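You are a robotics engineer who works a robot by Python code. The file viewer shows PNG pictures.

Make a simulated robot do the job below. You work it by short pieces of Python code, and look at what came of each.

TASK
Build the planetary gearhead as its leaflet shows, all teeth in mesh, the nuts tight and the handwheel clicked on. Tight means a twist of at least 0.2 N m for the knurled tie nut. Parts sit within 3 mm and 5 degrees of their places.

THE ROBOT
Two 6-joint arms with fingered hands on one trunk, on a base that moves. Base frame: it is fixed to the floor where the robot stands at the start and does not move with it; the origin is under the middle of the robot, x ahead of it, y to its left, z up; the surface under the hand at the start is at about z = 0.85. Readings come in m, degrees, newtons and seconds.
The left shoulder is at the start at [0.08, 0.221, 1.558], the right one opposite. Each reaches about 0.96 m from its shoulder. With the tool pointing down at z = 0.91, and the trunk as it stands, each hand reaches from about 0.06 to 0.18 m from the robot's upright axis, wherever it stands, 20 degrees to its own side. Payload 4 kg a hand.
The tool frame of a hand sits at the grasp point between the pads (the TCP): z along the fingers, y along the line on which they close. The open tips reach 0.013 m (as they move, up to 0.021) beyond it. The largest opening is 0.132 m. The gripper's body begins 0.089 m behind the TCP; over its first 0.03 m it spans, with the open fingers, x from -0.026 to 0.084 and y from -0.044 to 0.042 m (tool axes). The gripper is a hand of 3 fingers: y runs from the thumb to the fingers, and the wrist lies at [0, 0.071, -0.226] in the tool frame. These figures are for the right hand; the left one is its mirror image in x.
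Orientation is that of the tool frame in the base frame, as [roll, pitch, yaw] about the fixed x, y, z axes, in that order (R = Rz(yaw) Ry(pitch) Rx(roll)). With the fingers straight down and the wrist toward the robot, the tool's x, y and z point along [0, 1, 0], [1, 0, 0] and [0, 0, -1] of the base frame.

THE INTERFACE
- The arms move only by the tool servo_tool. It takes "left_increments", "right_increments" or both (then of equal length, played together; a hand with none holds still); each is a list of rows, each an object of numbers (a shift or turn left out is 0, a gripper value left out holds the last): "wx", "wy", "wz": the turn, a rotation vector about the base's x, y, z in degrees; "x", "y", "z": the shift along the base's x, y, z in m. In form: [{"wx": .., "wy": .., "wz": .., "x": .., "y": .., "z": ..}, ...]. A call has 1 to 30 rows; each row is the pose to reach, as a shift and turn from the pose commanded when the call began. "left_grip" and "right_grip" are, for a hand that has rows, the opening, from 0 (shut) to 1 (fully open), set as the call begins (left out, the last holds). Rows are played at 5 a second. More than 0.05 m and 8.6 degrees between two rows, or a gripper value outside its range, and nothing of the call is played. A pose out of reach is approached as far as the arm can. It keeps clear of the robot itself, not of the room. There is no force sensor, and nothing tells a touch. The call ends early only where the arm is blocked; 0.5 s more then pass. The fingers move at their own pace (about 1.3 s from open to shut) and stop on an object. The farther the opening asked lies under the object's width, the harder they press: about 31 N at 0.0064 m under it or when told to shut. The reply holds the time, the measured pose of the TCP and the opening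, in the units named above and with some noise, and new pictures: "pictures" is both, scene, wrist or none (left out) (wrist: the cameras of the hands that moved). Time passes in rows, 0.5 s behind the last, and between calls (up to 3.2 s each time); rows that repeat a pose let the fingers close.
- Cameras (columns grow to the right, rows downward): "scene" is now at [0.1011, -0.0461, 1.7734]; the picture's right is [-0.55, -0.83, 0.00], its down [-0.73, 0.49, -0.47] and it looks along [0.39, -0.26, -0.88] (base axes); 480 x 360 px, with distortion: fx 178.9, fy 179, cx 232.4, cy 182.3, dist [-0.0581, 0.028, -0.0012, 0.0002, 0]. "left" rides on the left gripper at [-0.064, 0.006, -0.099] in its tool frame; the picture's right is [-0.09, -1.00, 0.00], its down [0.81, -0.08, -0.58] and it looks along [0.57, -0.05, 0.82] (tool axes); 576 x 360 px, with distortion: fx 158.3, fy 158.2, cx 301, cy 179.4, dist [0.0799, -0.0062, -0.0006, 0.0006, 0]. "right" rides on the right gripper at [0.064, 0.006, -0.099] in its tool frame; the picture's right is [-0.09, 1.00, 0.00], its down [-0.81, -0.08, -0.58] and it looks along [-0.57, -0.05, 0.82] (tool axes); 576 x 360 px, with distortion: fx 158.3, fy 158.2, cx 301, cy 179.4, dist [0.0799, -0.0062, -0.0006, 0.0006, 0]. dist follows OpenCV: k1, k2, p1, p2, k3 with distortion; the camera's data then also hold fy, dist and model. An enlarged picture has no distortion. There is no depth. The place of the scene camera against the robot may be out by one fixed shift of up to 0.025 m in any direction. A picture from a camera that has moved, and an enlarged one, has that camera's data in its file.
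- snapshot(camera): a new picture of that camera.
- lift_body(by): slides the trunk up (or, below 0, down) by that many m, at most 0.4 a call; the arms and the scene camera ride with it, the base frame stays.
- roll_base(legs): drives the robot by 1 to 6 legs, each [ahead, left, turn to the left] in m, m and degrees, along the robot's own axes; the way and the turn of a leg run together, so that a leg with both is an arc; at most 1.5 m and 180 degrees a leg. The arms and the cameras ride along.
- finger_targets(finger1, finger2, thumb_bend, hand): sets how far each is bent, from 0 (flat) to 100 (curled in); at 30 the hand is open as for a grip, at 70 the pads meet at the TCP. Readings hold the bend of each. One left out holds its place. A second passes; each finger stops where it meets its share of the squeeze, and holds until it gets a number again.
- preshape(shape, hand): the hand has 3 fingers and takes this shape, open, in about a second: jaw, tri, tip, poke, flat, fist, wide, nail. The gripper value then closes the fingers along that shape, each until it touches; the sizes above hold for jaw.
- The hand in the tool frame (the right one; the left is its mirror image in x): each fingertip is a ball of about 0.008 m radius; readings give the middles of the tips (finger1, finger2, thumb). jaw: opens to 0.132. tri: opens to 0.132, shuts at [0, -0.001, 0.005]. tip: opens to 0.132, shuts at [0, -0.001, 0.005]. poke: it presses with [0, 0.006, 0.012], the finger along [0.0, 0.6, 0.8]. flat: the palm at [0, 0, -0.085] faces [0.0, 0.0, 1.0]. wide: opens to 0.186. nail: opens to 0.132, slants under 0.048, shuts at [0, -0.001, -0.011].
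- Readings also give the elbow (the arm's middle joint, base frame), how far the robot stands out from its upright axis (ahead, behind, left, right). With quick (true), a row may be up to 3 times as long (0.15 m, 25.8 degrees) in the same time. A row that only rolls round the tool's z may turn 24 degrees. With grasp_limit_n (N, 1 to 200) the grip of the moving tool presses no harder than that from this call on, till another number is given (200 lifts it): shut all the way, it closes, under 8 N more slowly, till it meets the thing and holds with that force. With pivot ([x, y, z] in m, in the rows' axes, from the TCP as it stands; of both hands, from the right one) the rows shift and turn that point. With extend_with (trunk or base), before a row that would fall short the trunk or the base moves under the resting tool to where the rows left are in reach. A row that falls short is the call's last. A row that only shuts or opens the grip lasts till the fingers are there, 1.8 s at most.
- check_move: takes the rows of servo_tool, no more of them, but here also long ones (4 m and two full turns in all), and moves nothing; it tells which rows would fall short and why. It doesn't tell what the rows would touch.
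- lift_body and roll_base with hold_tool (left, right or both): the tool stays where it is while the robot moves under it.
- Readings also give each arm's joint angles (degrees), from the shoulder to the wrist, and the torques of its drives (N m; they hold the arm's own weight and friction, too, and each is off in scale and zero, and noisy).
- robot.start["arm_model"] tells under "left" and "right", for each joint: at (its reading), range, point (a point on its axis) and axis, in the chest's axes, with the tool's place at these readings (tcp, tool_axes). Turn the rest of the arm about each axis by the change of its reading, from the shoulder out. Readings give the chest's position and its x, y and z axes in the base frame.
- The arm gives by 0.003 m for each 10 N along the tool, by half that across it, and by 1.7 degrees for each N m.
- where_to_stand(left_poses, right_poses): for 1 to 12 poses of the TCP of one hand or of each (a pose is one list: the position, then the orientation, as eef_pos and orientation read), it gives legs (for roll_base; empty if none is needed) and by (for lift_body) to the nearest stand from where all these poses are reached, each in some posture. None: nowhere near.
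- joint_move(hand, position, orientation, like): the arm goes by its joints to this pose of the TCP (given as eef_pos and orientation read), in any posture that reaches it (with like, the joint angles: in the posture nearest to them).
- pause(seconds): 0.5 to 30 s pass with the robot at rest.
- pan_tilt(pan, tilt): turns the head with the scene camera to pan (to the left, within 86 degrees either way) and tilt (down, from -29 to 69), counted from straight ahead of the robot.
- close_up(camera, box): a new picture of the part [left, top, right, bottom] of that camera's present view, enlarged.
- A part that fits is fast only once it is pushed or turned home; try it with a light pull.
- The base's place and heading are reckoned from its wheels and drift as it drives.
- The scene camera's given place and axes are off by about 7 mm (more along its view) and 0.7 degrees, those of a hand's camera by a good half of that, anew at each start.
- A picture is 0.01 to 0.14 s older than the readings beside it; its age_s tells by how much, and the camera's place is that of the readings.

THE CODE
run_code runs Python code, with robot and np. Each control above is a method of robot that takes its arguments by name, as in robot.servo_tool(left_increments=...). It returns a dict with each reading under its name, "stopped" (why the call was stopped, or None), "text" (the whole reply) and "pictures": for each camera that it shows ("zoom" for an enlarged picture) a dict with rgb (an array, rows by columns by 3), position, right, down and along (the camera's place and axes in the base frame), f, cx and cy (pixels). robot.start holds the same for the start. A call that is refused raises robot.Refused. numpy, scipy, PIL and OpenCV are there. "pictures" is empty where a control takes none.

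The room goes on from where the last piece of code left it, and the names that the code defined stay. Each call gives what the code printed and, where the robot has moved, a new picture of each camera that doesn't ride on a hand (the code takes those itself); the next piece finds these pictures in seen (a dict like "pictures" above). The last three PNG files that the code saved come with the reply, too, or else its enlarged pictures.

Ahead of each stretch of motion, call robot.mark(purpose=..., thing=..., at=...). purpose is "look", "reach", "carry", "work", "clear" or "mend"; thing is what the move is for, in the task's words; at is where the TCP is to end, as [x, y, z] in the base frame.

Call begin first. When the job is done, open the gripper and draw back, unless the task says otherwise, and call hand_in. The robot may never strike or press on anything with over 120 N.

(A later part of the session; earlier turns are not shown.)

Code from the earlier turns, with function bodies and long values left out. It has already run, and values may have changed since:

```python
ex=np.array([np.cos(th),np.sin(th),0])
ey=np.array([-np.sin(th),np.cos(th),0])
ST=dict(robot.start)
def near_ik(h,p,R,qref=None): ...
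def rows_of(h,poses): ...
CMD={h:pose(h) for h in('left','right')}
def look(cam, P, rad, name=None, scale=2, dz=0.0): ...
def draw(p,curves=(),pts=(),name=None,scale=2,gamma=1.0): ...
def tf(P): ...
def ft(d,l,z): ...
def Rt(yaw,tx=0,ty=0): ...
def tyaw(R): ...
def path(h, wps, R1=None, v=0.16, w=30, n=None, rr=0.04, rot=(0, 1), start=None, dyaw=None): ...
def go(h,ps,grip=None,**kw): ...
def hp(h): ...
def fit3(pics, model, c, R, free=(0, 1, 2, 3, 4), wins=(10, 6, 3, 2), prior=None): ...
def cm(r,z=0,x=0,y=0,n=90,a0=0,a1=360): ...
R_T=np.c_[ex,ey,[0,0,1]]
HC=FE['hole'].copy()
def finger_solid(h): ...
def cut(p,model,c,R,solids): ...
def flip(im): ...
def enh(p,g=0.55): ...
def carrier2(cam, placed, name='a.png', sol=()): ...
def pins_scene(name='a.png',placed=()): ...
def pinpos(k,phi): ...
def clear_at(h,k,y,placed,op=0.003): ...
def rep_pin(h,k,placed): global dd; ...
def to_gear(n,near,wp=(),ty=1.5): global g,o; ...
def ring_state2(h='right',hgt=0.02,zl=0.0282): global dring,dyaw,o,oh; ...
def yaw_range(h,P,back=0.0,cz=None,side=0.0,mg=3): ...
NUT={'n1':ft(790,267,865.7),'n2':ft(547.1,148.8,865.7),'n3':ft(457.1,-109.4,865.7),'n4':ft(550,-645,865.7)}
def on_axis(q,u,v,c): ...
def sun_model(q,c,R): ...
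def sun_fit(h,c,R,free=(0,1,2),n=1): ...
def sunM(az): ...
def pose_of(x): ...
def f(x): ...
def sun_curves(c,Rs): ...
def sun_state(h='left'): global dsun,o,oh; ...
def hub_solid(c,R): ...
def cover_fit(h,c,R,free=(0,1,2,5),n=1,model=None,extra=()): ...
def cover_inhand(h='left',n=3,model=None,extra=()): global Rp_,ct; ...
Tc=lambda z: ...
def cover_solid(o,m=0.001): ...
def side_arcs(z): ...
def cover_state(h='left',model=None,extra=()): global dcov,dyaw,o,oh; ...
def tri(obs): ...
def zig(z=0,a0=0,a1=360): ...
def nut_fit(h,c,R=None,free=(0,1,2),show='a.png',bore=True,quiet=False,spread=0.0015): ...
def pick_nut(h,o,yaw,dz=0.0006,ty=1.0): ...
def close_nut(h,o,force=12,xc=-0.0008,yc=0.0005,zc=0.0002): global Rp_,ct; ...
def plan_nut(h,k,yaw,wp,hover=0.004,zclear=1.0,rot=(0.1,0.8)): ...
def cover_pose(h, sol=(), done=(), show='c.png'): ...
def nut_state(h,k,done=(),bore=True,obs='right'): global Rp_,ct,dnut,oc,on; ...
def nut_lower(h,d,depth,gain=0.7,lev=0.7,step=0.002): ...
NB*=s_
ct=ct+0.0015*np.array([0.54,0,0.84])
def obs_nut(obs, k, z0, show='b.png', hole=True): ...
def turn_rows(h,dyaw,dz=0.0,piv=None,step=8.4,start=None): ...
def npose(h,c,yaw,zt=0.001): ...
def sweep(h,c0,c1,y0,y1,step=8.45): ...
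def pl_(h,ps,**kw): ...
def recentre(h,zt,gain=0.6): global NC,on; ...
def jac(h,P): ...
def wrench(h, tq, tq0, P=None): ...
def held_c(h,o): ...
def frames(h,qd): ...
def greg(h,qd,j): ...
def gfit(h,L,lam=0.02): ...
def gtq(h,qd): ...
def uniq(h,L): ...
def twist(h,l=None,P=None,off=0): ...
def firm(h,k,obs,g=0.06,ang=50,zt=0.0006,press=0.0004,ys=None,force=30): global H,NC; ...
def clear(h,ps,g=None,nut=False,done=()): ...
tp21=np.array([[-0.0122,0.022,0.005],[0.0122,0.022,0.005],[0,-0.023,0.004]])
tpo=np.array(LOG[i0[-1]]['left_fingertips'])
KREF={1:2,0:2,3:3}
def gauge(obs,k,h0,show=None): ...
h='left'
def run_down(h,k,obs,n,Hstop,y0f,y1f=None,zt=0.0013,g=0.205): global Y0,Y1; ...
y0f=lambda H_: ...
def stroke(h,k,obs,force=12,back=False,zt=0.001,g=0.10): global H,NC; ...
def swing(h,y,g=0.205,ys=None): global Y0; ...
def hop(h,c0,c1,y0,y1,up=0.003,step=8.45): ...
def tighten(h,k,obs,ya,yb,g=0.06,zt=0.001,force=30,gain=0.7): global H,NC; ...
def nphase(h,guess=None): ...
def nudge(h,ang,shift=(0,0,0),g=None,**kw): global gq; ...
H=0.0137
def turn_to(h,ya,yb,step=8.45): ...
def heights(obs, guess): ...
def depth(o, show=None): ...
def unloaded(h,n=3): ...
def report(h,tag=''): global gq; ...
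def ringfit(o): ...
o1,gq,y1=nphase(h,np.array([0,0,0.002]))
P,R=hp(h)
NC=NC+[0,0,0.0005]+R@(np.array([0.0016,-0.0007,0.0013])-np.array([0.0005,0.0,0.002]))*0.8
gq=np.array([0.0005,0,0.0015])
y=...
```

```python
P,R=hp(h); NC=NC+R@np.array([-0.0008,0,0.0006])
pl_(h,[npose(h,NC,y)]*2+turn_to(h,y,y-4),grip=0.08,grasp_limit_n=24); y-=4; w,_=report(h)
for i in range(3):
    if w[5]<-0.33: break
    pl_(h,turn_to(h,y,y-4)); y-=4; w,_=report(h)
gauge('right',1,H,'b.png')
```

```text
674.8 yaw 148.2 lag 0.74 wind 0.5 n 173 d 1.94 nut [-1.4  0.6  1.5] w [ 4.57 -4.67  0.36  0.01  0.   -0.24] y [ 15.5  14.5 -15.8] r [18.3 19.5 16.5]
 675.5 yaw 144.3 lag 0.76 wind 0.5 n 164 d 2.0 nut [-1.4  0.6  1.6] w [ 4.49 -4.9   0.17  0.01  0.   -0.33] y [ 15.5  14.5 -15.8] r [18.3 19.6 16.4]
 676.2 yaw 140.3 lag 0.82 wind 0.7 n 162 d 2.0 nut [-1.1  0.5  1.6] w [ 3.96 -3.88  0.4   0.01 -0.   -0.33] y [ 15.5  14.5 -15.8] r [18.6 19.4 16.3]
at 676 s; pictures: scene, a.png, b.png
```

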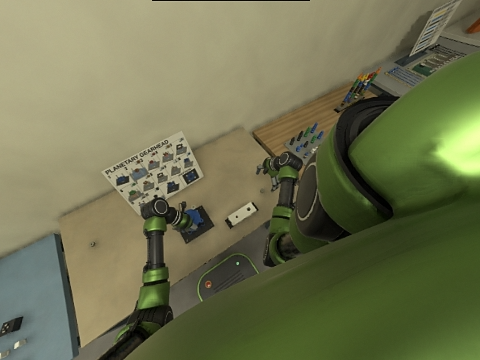

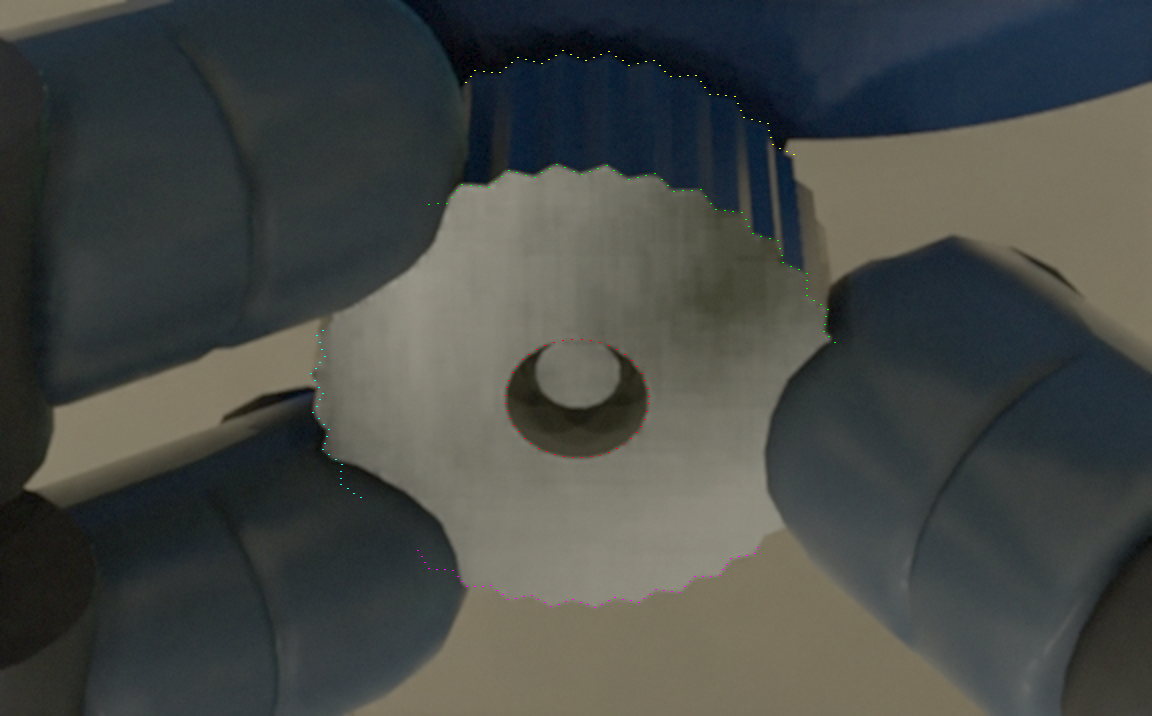

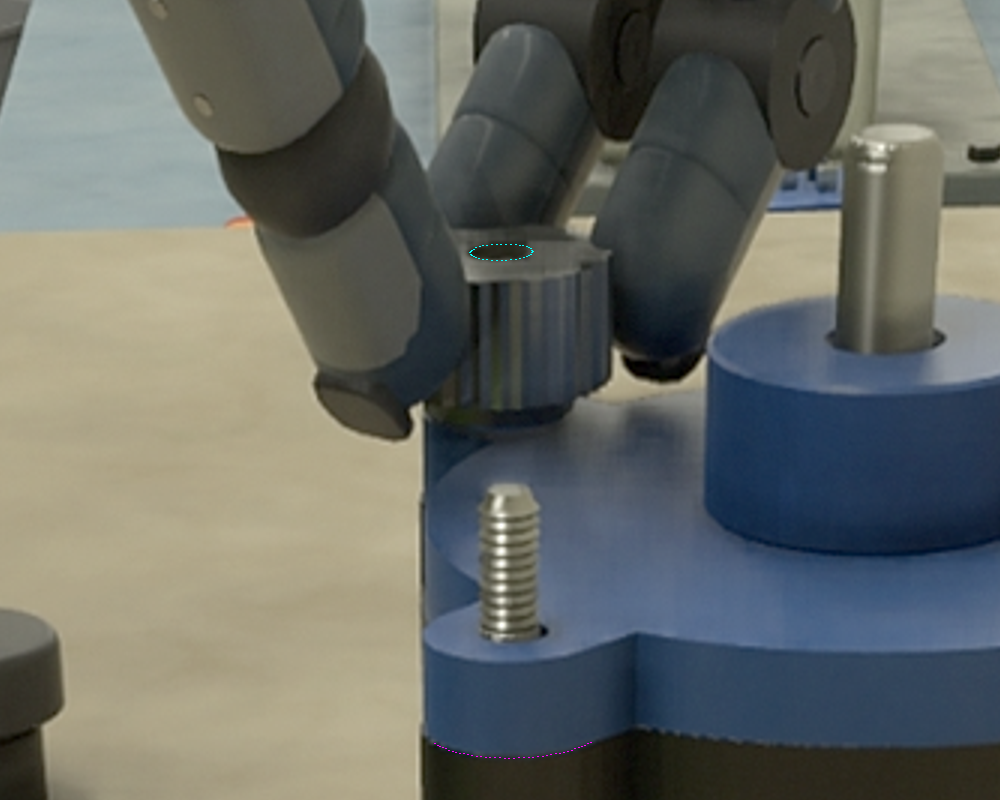

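```python
h='left'; P0,R0=CMD[h]
for yw in (262,268,274,280):
    print(yw,[ (round(float(near_ik(h,NUT['n1']+[0,0,dz],Rt(yw,-1.5,1),np.array([0,50,0,20,0,-90,0.]))[1]),1)) for dz in (0.032,0.0)], near_ik(h,NUT['n1'],Rt(yw,-1.5,1),np.array([0,50,0,20,0,-90,0.]))[0])
print([(j['at'],j['range']) for j in robot.start['arm_model']['left']['joints']] if 'joints' in robot.start['arm_model']['left'] else robot.start['arm_model']['left'])
q=look('right',NUT['n1'],0.02); flip(draw(enh(q,0.7),scale=2)).save('b.png')
```

```text
262 [21.0, -99.0] None
268 [23.3, -99.0] None
274 [25.2, 0.2] [ 28.54516212  40.20123811   0.          15.20760892  40.28379404
 -25.09808308 123.31756556]
280 [22.8, 6.4] [ 27.87907248  37.08862602   0.          21.40823296  30.11706861
 -24.39529967 138.50737546]
{'at': [0.02, 38.95, 0.0, 36.86, 0.01, -115.58, -0.01], 'range': [[-107.0, 107.0], [-66.0, 124.0], [0.0, 0.0], [2.0, 147.0], [-164.0, 164.0], [-115.0, 115.0], [-172.0, 172.0]], 'point': [[0.076, 0.2224, 0.1037], [0.0763, 0.2223, 0.0001], [0.1472, 0.2222, -0.0872], [0.3421, 0.2221, -0.267], [0.4391, 0.2221, -0.3304], [0.6647, 0.2221, -0.3869], [0.62, 0.222, -0.4408]], 'axis': [[-0.0024, 0.0009, 1.0], [0.0003, -1.0, 0.0009], [0.0, 0.0, 0.0], [0.0003, -1.0, 0.0009], [-0.9701, 0.0, 0.2428], [0.0003, -1.0, 0.0011], [0.6379, 0.001, 0.7701]], 'slides': [False, False, False, False, False, False, False], 'tcp': [0.5954, 0.2218, -0.6129], 'tool_axes': [[-0.0002, 1.0, -0.0011], [1.0, 0.0002, 0.0064], [0.0064, -0.0011, -1.0]]}
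at 676 s; pictures: b.png
```

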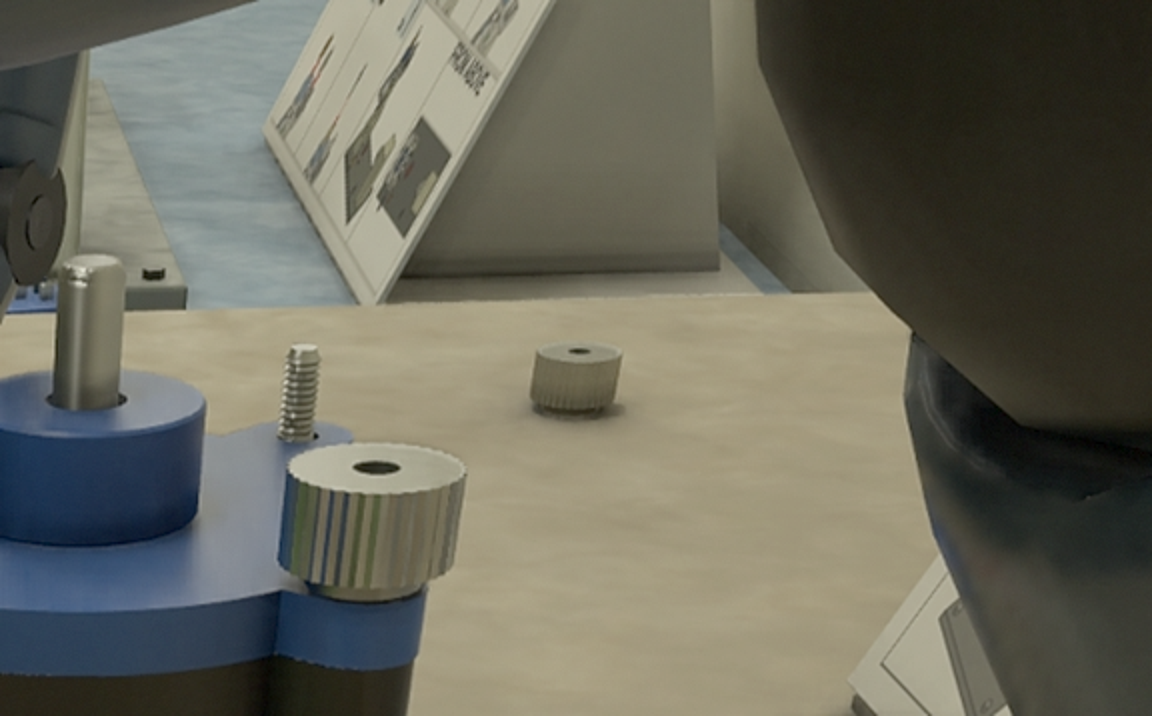

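```python
T=NUT['n1']+[0,0,0.032]; R=Rt(283,-1.5,1)
ps=[CMD[h]]*1+path(h,[np.r_[P0[:2],1.012],np.r_[T[:2]*0.4+P0[:2]*0.6,1.012],T+[0,0,0.04],T],R,n=28,rr=0.025,rot=(0.02,0.93)); ps=ps+[ps[-1]]
clear(h,ps[3:],tp21,done=(3,1)); print([round(float(near_ik(h,p,R_)[1])) for p,R_ in ps])
r=robot.check_move(left_increments=rows_of(h,ps)); print(r['text'][:600])
```

```text
27 shaft 35.4 hub 25.5 rods [np.float64(42.7), np.float64(8.8), np.float64(46.6), np.float64(79.7)] body 18.7 wheel 170.4 leaf 138.3 (8.7, 6.2) (np.float64(0.027835152461915598), np.float64(7.50963295438205))
[10, 10, 9, 9, 9, 9, 10, 12, 14, 16, 18, 21, 23, 27, 30, 34, 38, 43, 42, 38, 32, 26, 20, 15, 14, 15, 16, 17, 17, 17]
every row is in reach
left fingertips at the last pose, as now bent (base frame): [[0.816, 0.008, 0.891], [0.816, -0.016, 0.892], [0.847, -0.007, 0.892]]
at 676 s; pictures: scene
```

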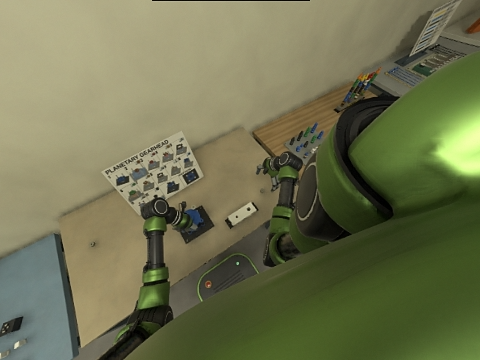

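```python
robot.mark(purpose='reach',thing='knurled tie nut (third)',at=T.tolist())
go(h,ps,grip=0.24); o=nut_fit(h,NUT['n1'],R_T,spread=0.003); print(ST['left_joint angles'],ST['chest position'])
print(heights('right',{0:('rod',0.0668),2:('rod',0.0668),1:('nut',0.070),3:('nut',0.070)}))
```

```text
rows 30 margin (8.7, 6.2) step [0.028 7.51 ]
left t 684.0 pos [ 0.8307 -0.0017  0.8961] ori [178.6, -0.8, -95.7] err mm [-0.9  3.1 -1.6] deg [ 0.19 -0.12  0.3 ] open 0.0307
nut [787.86, 268.42, 864.16] tilt(d,l) [0. 0.] yaw 5.01 n 285/330 rms 0.34 | in tool [-0.66 -2.24 32.3 ] axis [0.82 1.38]
tip r 28.4 z 28.4; tip r 28.1 z 28.2; tip r 22.2 z 28.1; 
[27.9, 27.5, 0.0, 45.2, 16.7, -36.1, 155.3] [0.1042, -0.2587, 1.5779]
{0: (np.float64(62.97), np.float64(0.25), 17), 2: (np.float64(66.66), np.float64(1.5), 37), 1: (np.float64(69.14), np.float64(1.75), 38), 3: (np.float64(69.37), np.float64(1.5), 37)}
at 684 s; pictures: scene, a.png, c.png
```

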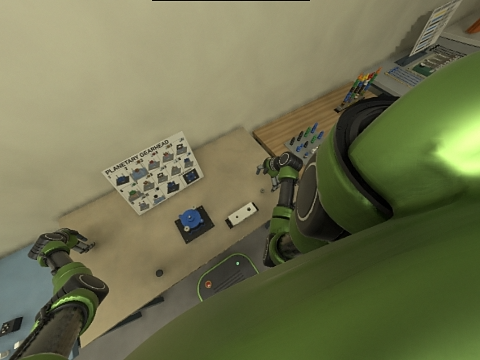

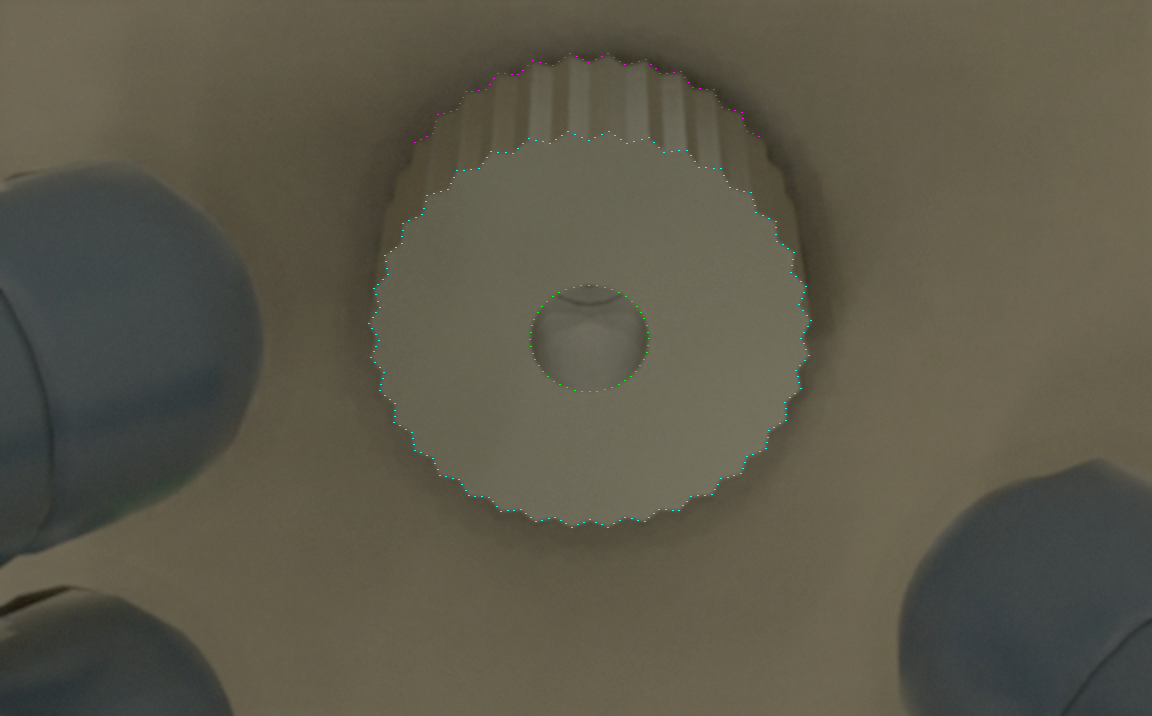

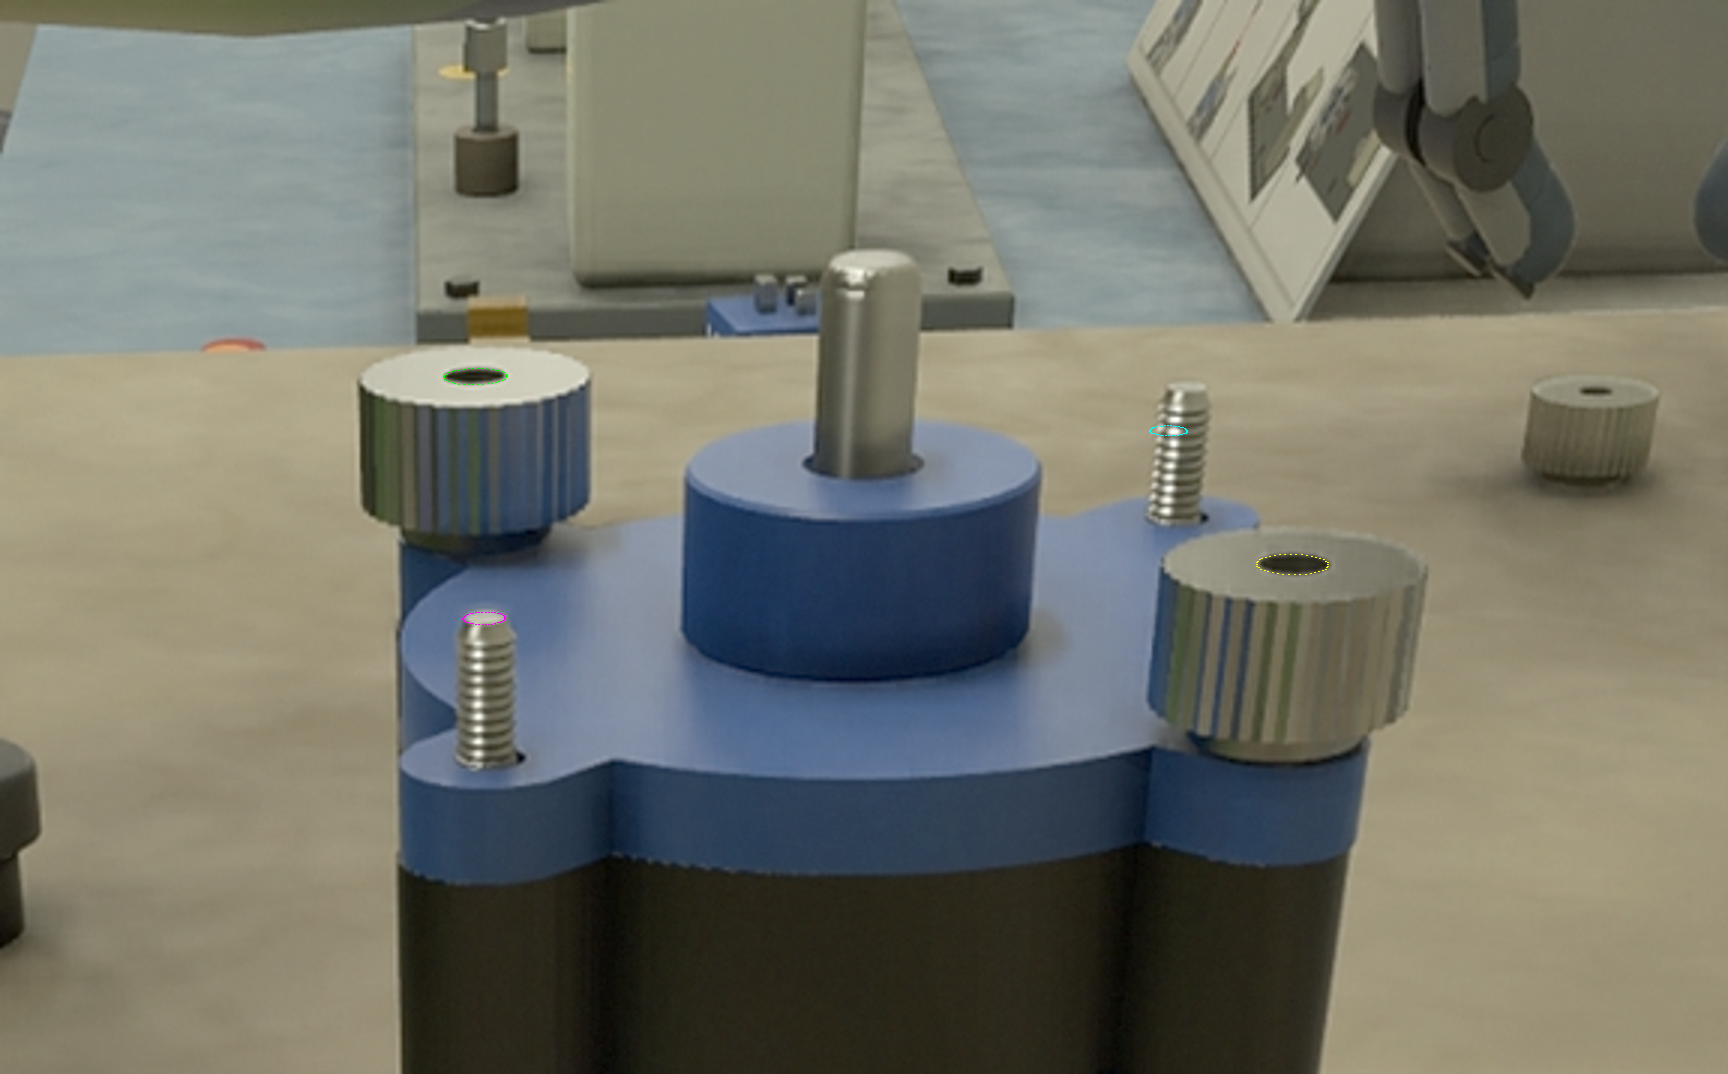

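```python
o=pick_nut('left',o,284,dz=0.0012)
```

```text
rows 6 margin (11.2, 5.3) step [0.008 0.341]
left t 685.5 pos [ 0.8314 -0.0048  0.8649] ori [178.7, -0.7, -95.3] err mm [-1.2 -1.3 -0.5] deg [ 0.28 -0.23 -0.3 ] open 0.0364
nut [787.79, 268.82, 864.46] tilt(d,l) [0. 0.] yaw 4.90 n 278/330 rms 0.32 | in tool [-2.7   0.3   0.98] axis [0.71 1.26]
tip r 28.4 z -4.1; tip r 29.9 z -3.6; tip r 27.3 z -3.9;
at 686 s; pictures: scene, a.png
```

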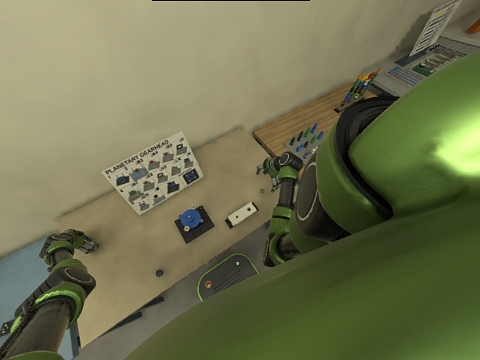

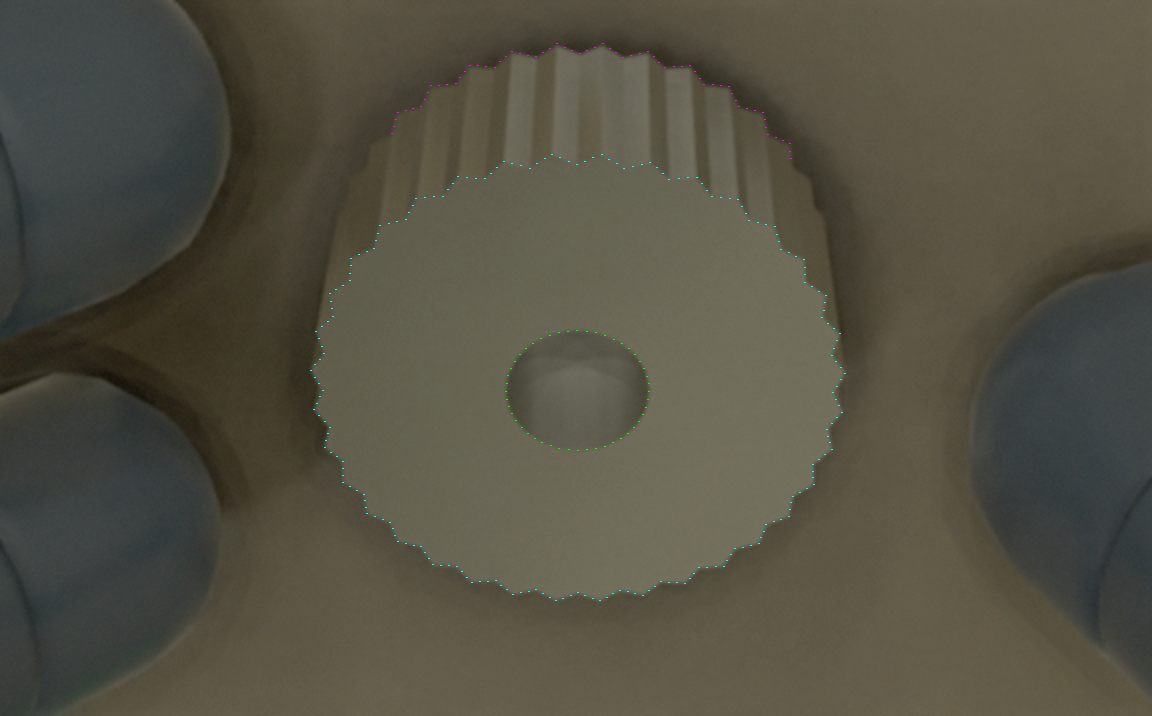

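```python
o=close_nut('left',o,xc=-0.0003,zc=0.0006); print(ST['left_fingertips'],ct)
ps=plan_nut('left',0,232,[np.r_[CMD['left'][0][:2],0.93],ft(672,-70,1006)],zclear=1.003,rot=(0.1,0.75))
print([ (tf(p).round(0).tolist(),round(tyaw(R_)%360),round(float(near_ik(h,p,R_)[1]))) for p,R_ in ps])
```

```text
rows 4 margin (9.7, 4.5) step [0.002 0.   ]
left t 687.0 pos [ 0.8329 -0.0038  0.8652] ori [178.7, -0.7, -95.3] err mm [ 0.  -1.9  0.2] deg [ 0.28 -0.23 -0.3 ] open 0.0175
nut [787.79, 268.79, 864.97] tilt(d,l) [-1.24 -0.15] yaw 10.93 n 212/276 rms 0.33 | in tool [-0.89  0.8   0.3 ] axis [0.54 2.53]
tip r 19.1 z -3.9; tip r 19.5 z -4.5; tip r 16.3 z -3.9; 
[[-0.012, 0.0162, 0.0048], [0.0126, 0.0146, 0.0055], [0.0006, -0.0156, 0.0035]] [-0.0008864   0.00079765  0.00029957]
22 shaft 27.7 hub 16.9 rods/nuts [np.float64(33.2), np.float64(73.7), np.float64(44.7)] body 13.5 leaf 115.2 (5.7, 9.5) (np.float64(0.03572222756905198), np.float64(5.054059216824394))
[([789.0, 268.0, 869.0], 284, 14), ([789.0, 268.0, 879.0], 284, 19), ([788.0, 269.0, 896.0], 284, 16), ([788.0, 268.0, 920.0], 284, 14), ([780.0, 245.0, 935.0], 280, 15), ([769.0, 212.0, 943.0], 275, 18), ([757.0, 179.0, 950.0], 270, 19), ([746.0, 146.0, 958.0], 265, 21), ([735.0, 113.0, 965.0], 259, 23), ([723.0, 80.0, 972.0], 254, 24), ([712.0, 47.0, 980.0], 249, 25), ([701.0, 14.0, 987.0], 244, 25), ([689.0, -19.0, 995.0], 239, 25), ([678.0, -52.0, 1002.0], 234, 25), ([667.0, -86.0, 1006.0], 232, 22), ([657.0, -120.0, 1005.0], 232, 17), ([648.0, -149.0, 1004.0], 232, 12), ([641.0, -172.0, 1003.0], 232, 8), ([637.0, -185.0, 995.0], 232, 6), ([636.0, -188.0, 985.0], 232, 6), ([636.0, -188.0, 982.0], 232, 6), ([636.0, -188.0, 982.0], 232, 6)]
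at 687 s; pictures: scene, a.png
```

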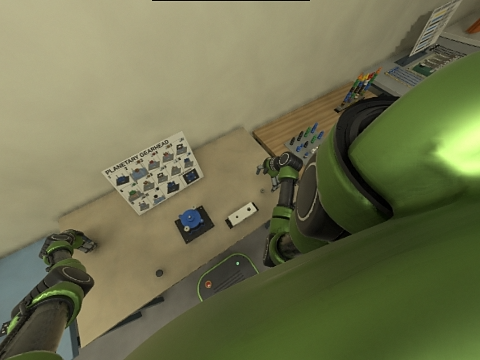

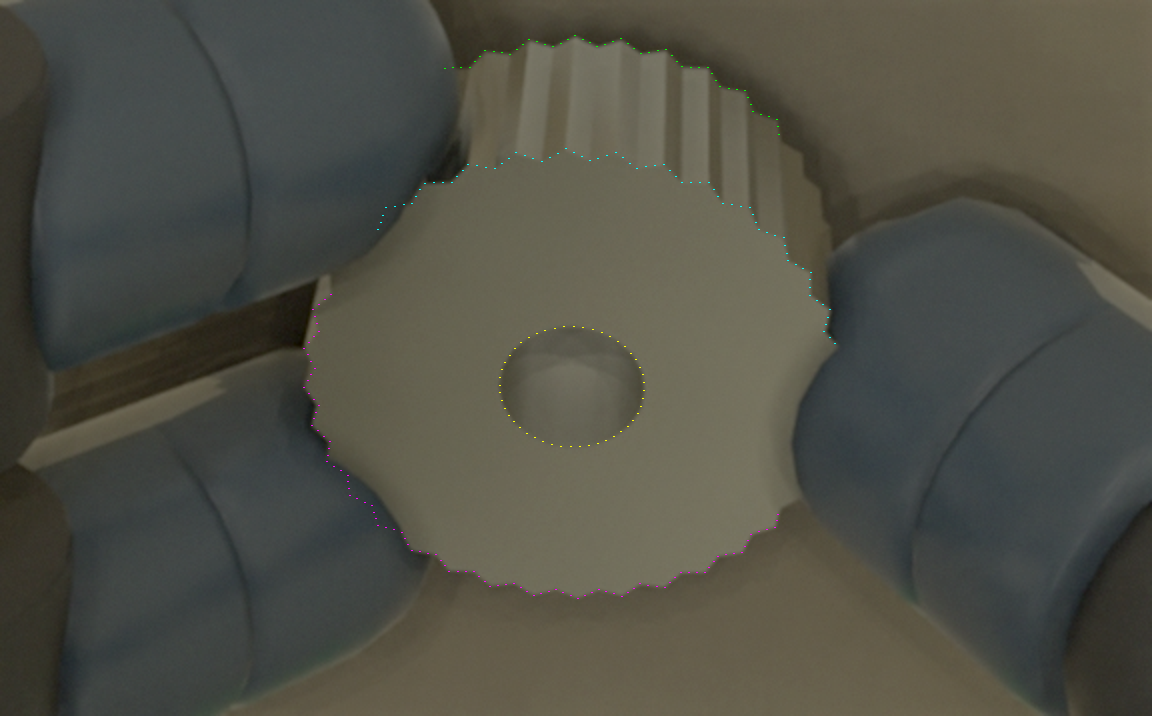

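```python
robot.mark(purpose='carry',thing='knurled tie nut (third) to its tie rod',at=ps[-1][0].tolist())
go('left',ps); nut_state('left',0,done=(3,1))
```

```text
rows 22 margin (5.7, 9.5) step [0.036 5.054]
left t 692.5 pos [ 0.5383 -0.3867  0.9817] ori [177.1, -1.0, -146.6] err mm [-2.3 -2.  -0.1] deg [0.06 0.59 0.38] open 0.0172
nut [635.61, -188.77, 982.01] tilt(d,l) [0.45 0.47] yaw -40.52 n 211/274 rms 0.39 | in tool [-0.97  0.67  0.31] axis [0.37 2.77]
tip r 19.2 z -3.8; tip r 19.6 z -4.4; tip r 16.2 z -4.0; 
cover [597.86, -225.56, 950.51] tilt(d,l) [0. 0.] yaw 0.00 n 103/151 rms 0.37
nut bottom - rod top [-0.54 -1.51  6.91] nut top over cover 31.51 hand yaw 232.4 cmd [ 636.36 -187.77  981.77] [0.32, 8.51, 0.71, 6.23, 0.18, 0.62, 0.07]
at 692 s; pictures: scene, a.png, c.png, b.png
```

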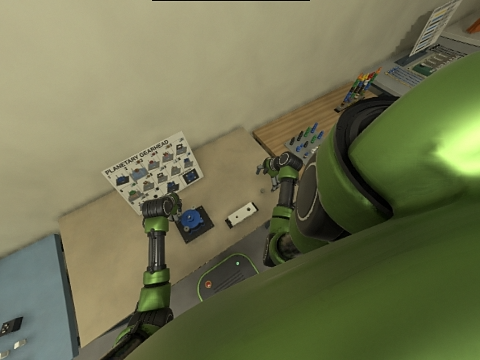

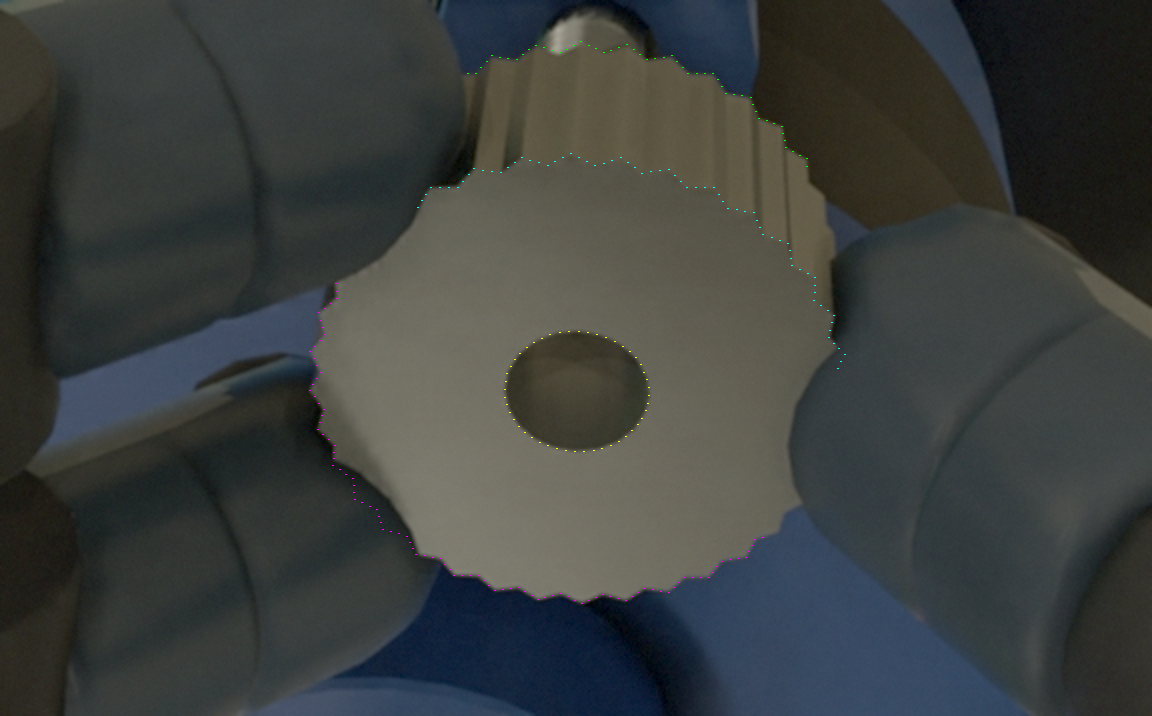

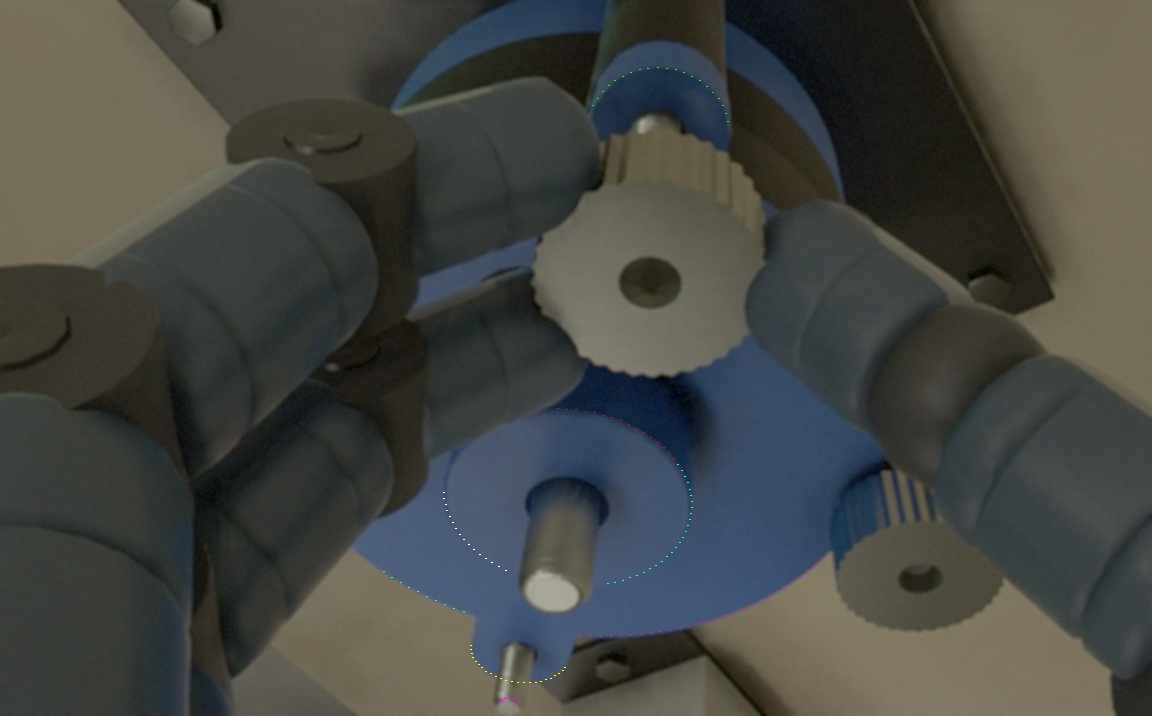

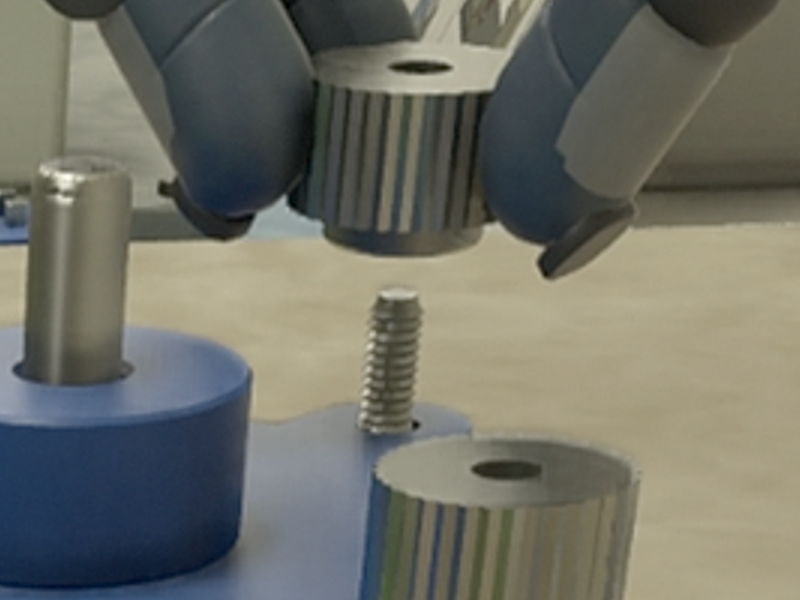

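```python
nut_lower('left',dnut-0.0005*ex,0.0095,gain=0.75,lev=0.0,step=0.002); nut_state('left',0,done=(3,1)); print(twist('left').round(2))
```

```text
rows 6 margin (6.1, 1.1) step [0.002 0.   ]
left t 694.0 pos [ 0.5421 -0.3857  0.9712] ori [177.1, -1.0, -146.5] err mm [ 1.1 -2.  -1.1] deg [0.06 0.59 0.48] open 0.0172
nut [638.3, -186.81, 972.09] tilt(d,l) [0.71 0.53] yaw -40.47 n 216/272 rms 0.41 | in tool [-0.97  0.69  0.28] axis [0.16 2.65]
tip r 19.2 z -3.8; tip r 19.6 z -4.5; tip r 16.2 z -4.0; 
cover [599.27, -225.94, 950.19] tilt(d,l) [0. 0.] yaw 0.00 n 98/150 rms 0.33
nut bottom - rod top [ 0.67  0.82 -2.7 ] nut top over cover 21.90 hand yaw 232.5 cmd [ 636.39 -186.64  972.27] [-0.07, 9.33, 0.61, 6.03, 0.06, 0.67, 0.04]
[ 0.64  0.    0.75  0.01  0.   -0.  ]
at 694 s; pictures: scene, a.png, c.png, b.png
```

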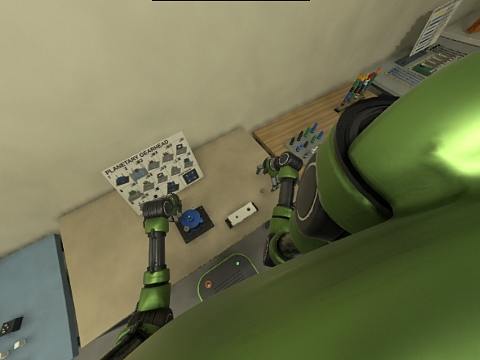

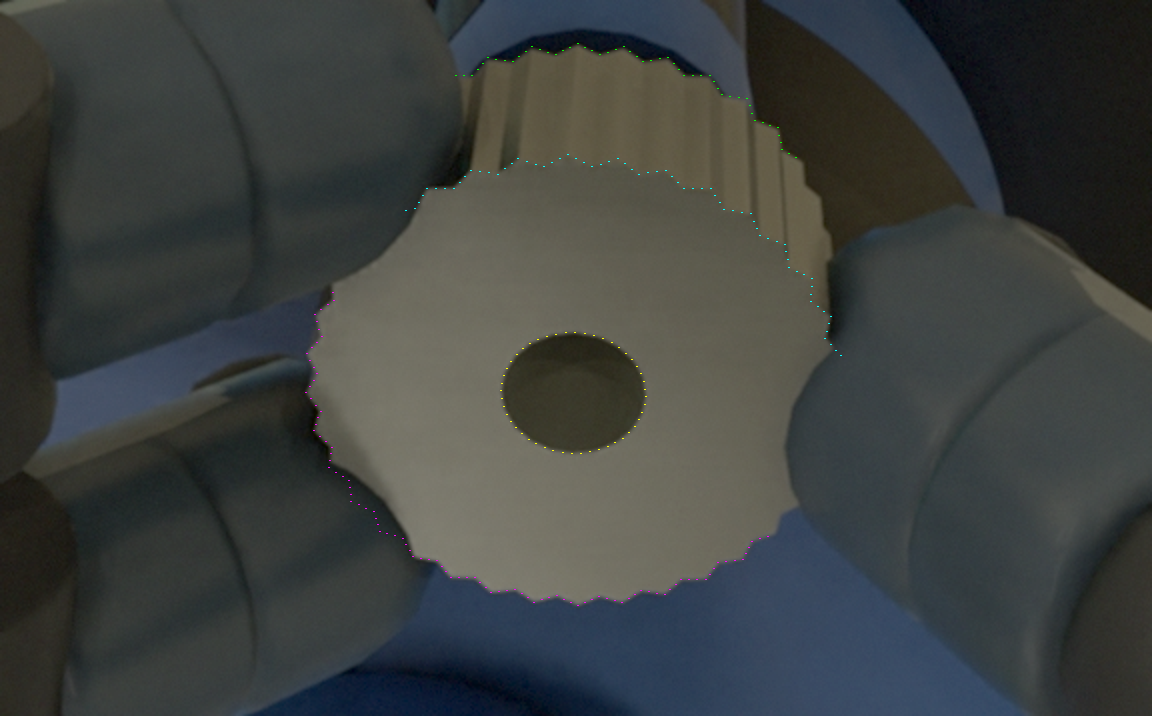

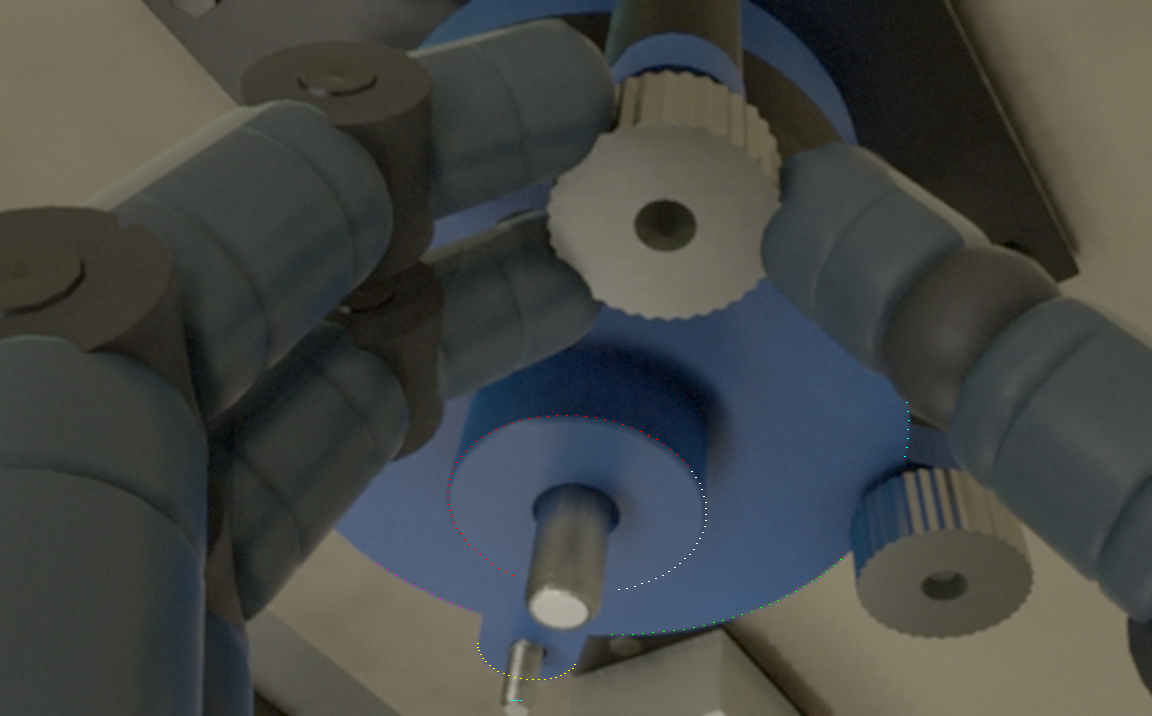

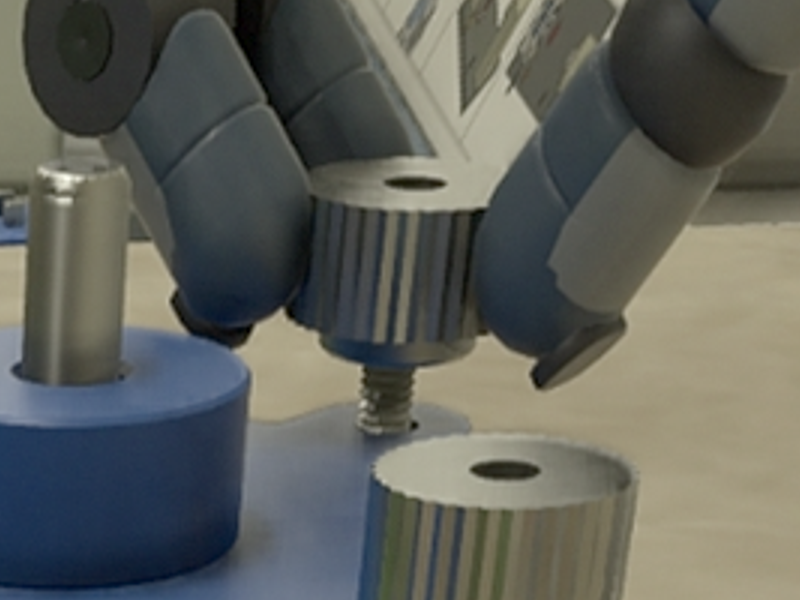

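```python
robot.mark(purpose='work',thing='knurled tie nut (third): start it on the thread and run it down',at=(CMD['left'][0]-[0,0,0.008]).tolist())
KREF[0]=3; g0=gauge('right',0,0.021)
nut_lower('left',dnut-0.0005*ex,0.0042,gain=0.6,lev=0.5,step=0.0015); nut_state('left',0,done=(3,1),obs=None); print(twist('left').round(2),g0,gauge('right',0,0.018,'b.png'))
ps=turn_rows(h,-103,-0.0001); clear(h,ps,None,done=(3,1)); clear(h,ps,tpo,done=(3,1))
```

```text
rows 4 margin (6.1, 1.1) step [0.001 0.441]
left t 695.2 pos [ 0.5407 -0.3848  0.9695] ori [177.5, -0.4, -146.5] err mm [ 0.7 -0.9  1.4] deg [-0.08  0.29  0.49] open 0.0172
nut [636.8, -186.49, 969.67] tilt(d,l) [-0.06  0.19] yaw -40.45 n 225/291 rms 0.40 | in tool [-1.16  0.57  0.03] axis [0.31 2.65]
tip r 19.2 z -4.1; tip r 19.8 z -4.7; tip r 18.0 z -5.0; 
cover [598.67, -225.34, 950.56] tilt(d,l) [0. 0.] yaw 0.00 n 101/149 rms 0.33
nut bottom - rod top [-0.04  0.62 -5.49] nut top over cover 19.11 hand yaw 232.5 cmd [ 635.6  -187.2   968.07] [-1.3, 6.08, 0.65, 4.94, 0.47, 0.1, 0.35]
[-2.37  0.08 -1.45  0.01 -0.01  0.12] (np.float64(0.0206249555754614), 34, 35) (np.float64(0.017883010824002676), 38, 40)
14 shaft 2.5 hub 1.6 rods [np.float64(6.2), np.float64(26.5), np.float64(59.8), np.float64(23.3)] body 1.0 wheel 218.8 leaf 168.5 (4.7, 10.1) (np.float64(0.00017909444088363112), np.float64(7.923076923076935))
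14 shaft -1.1 hub -1.9 rods [np.float64(12.4), np.float64(24.7), np.float64(56.1), np.float64(19.0)] body 1.2 wheel 215.2 leaf 168.5 (4.7, 10.1) (np.float64(0.00017909444088363112), np.float64(7.923076923076935))
at 695 s; pictures: scene, a.png, c.png, b.png
```

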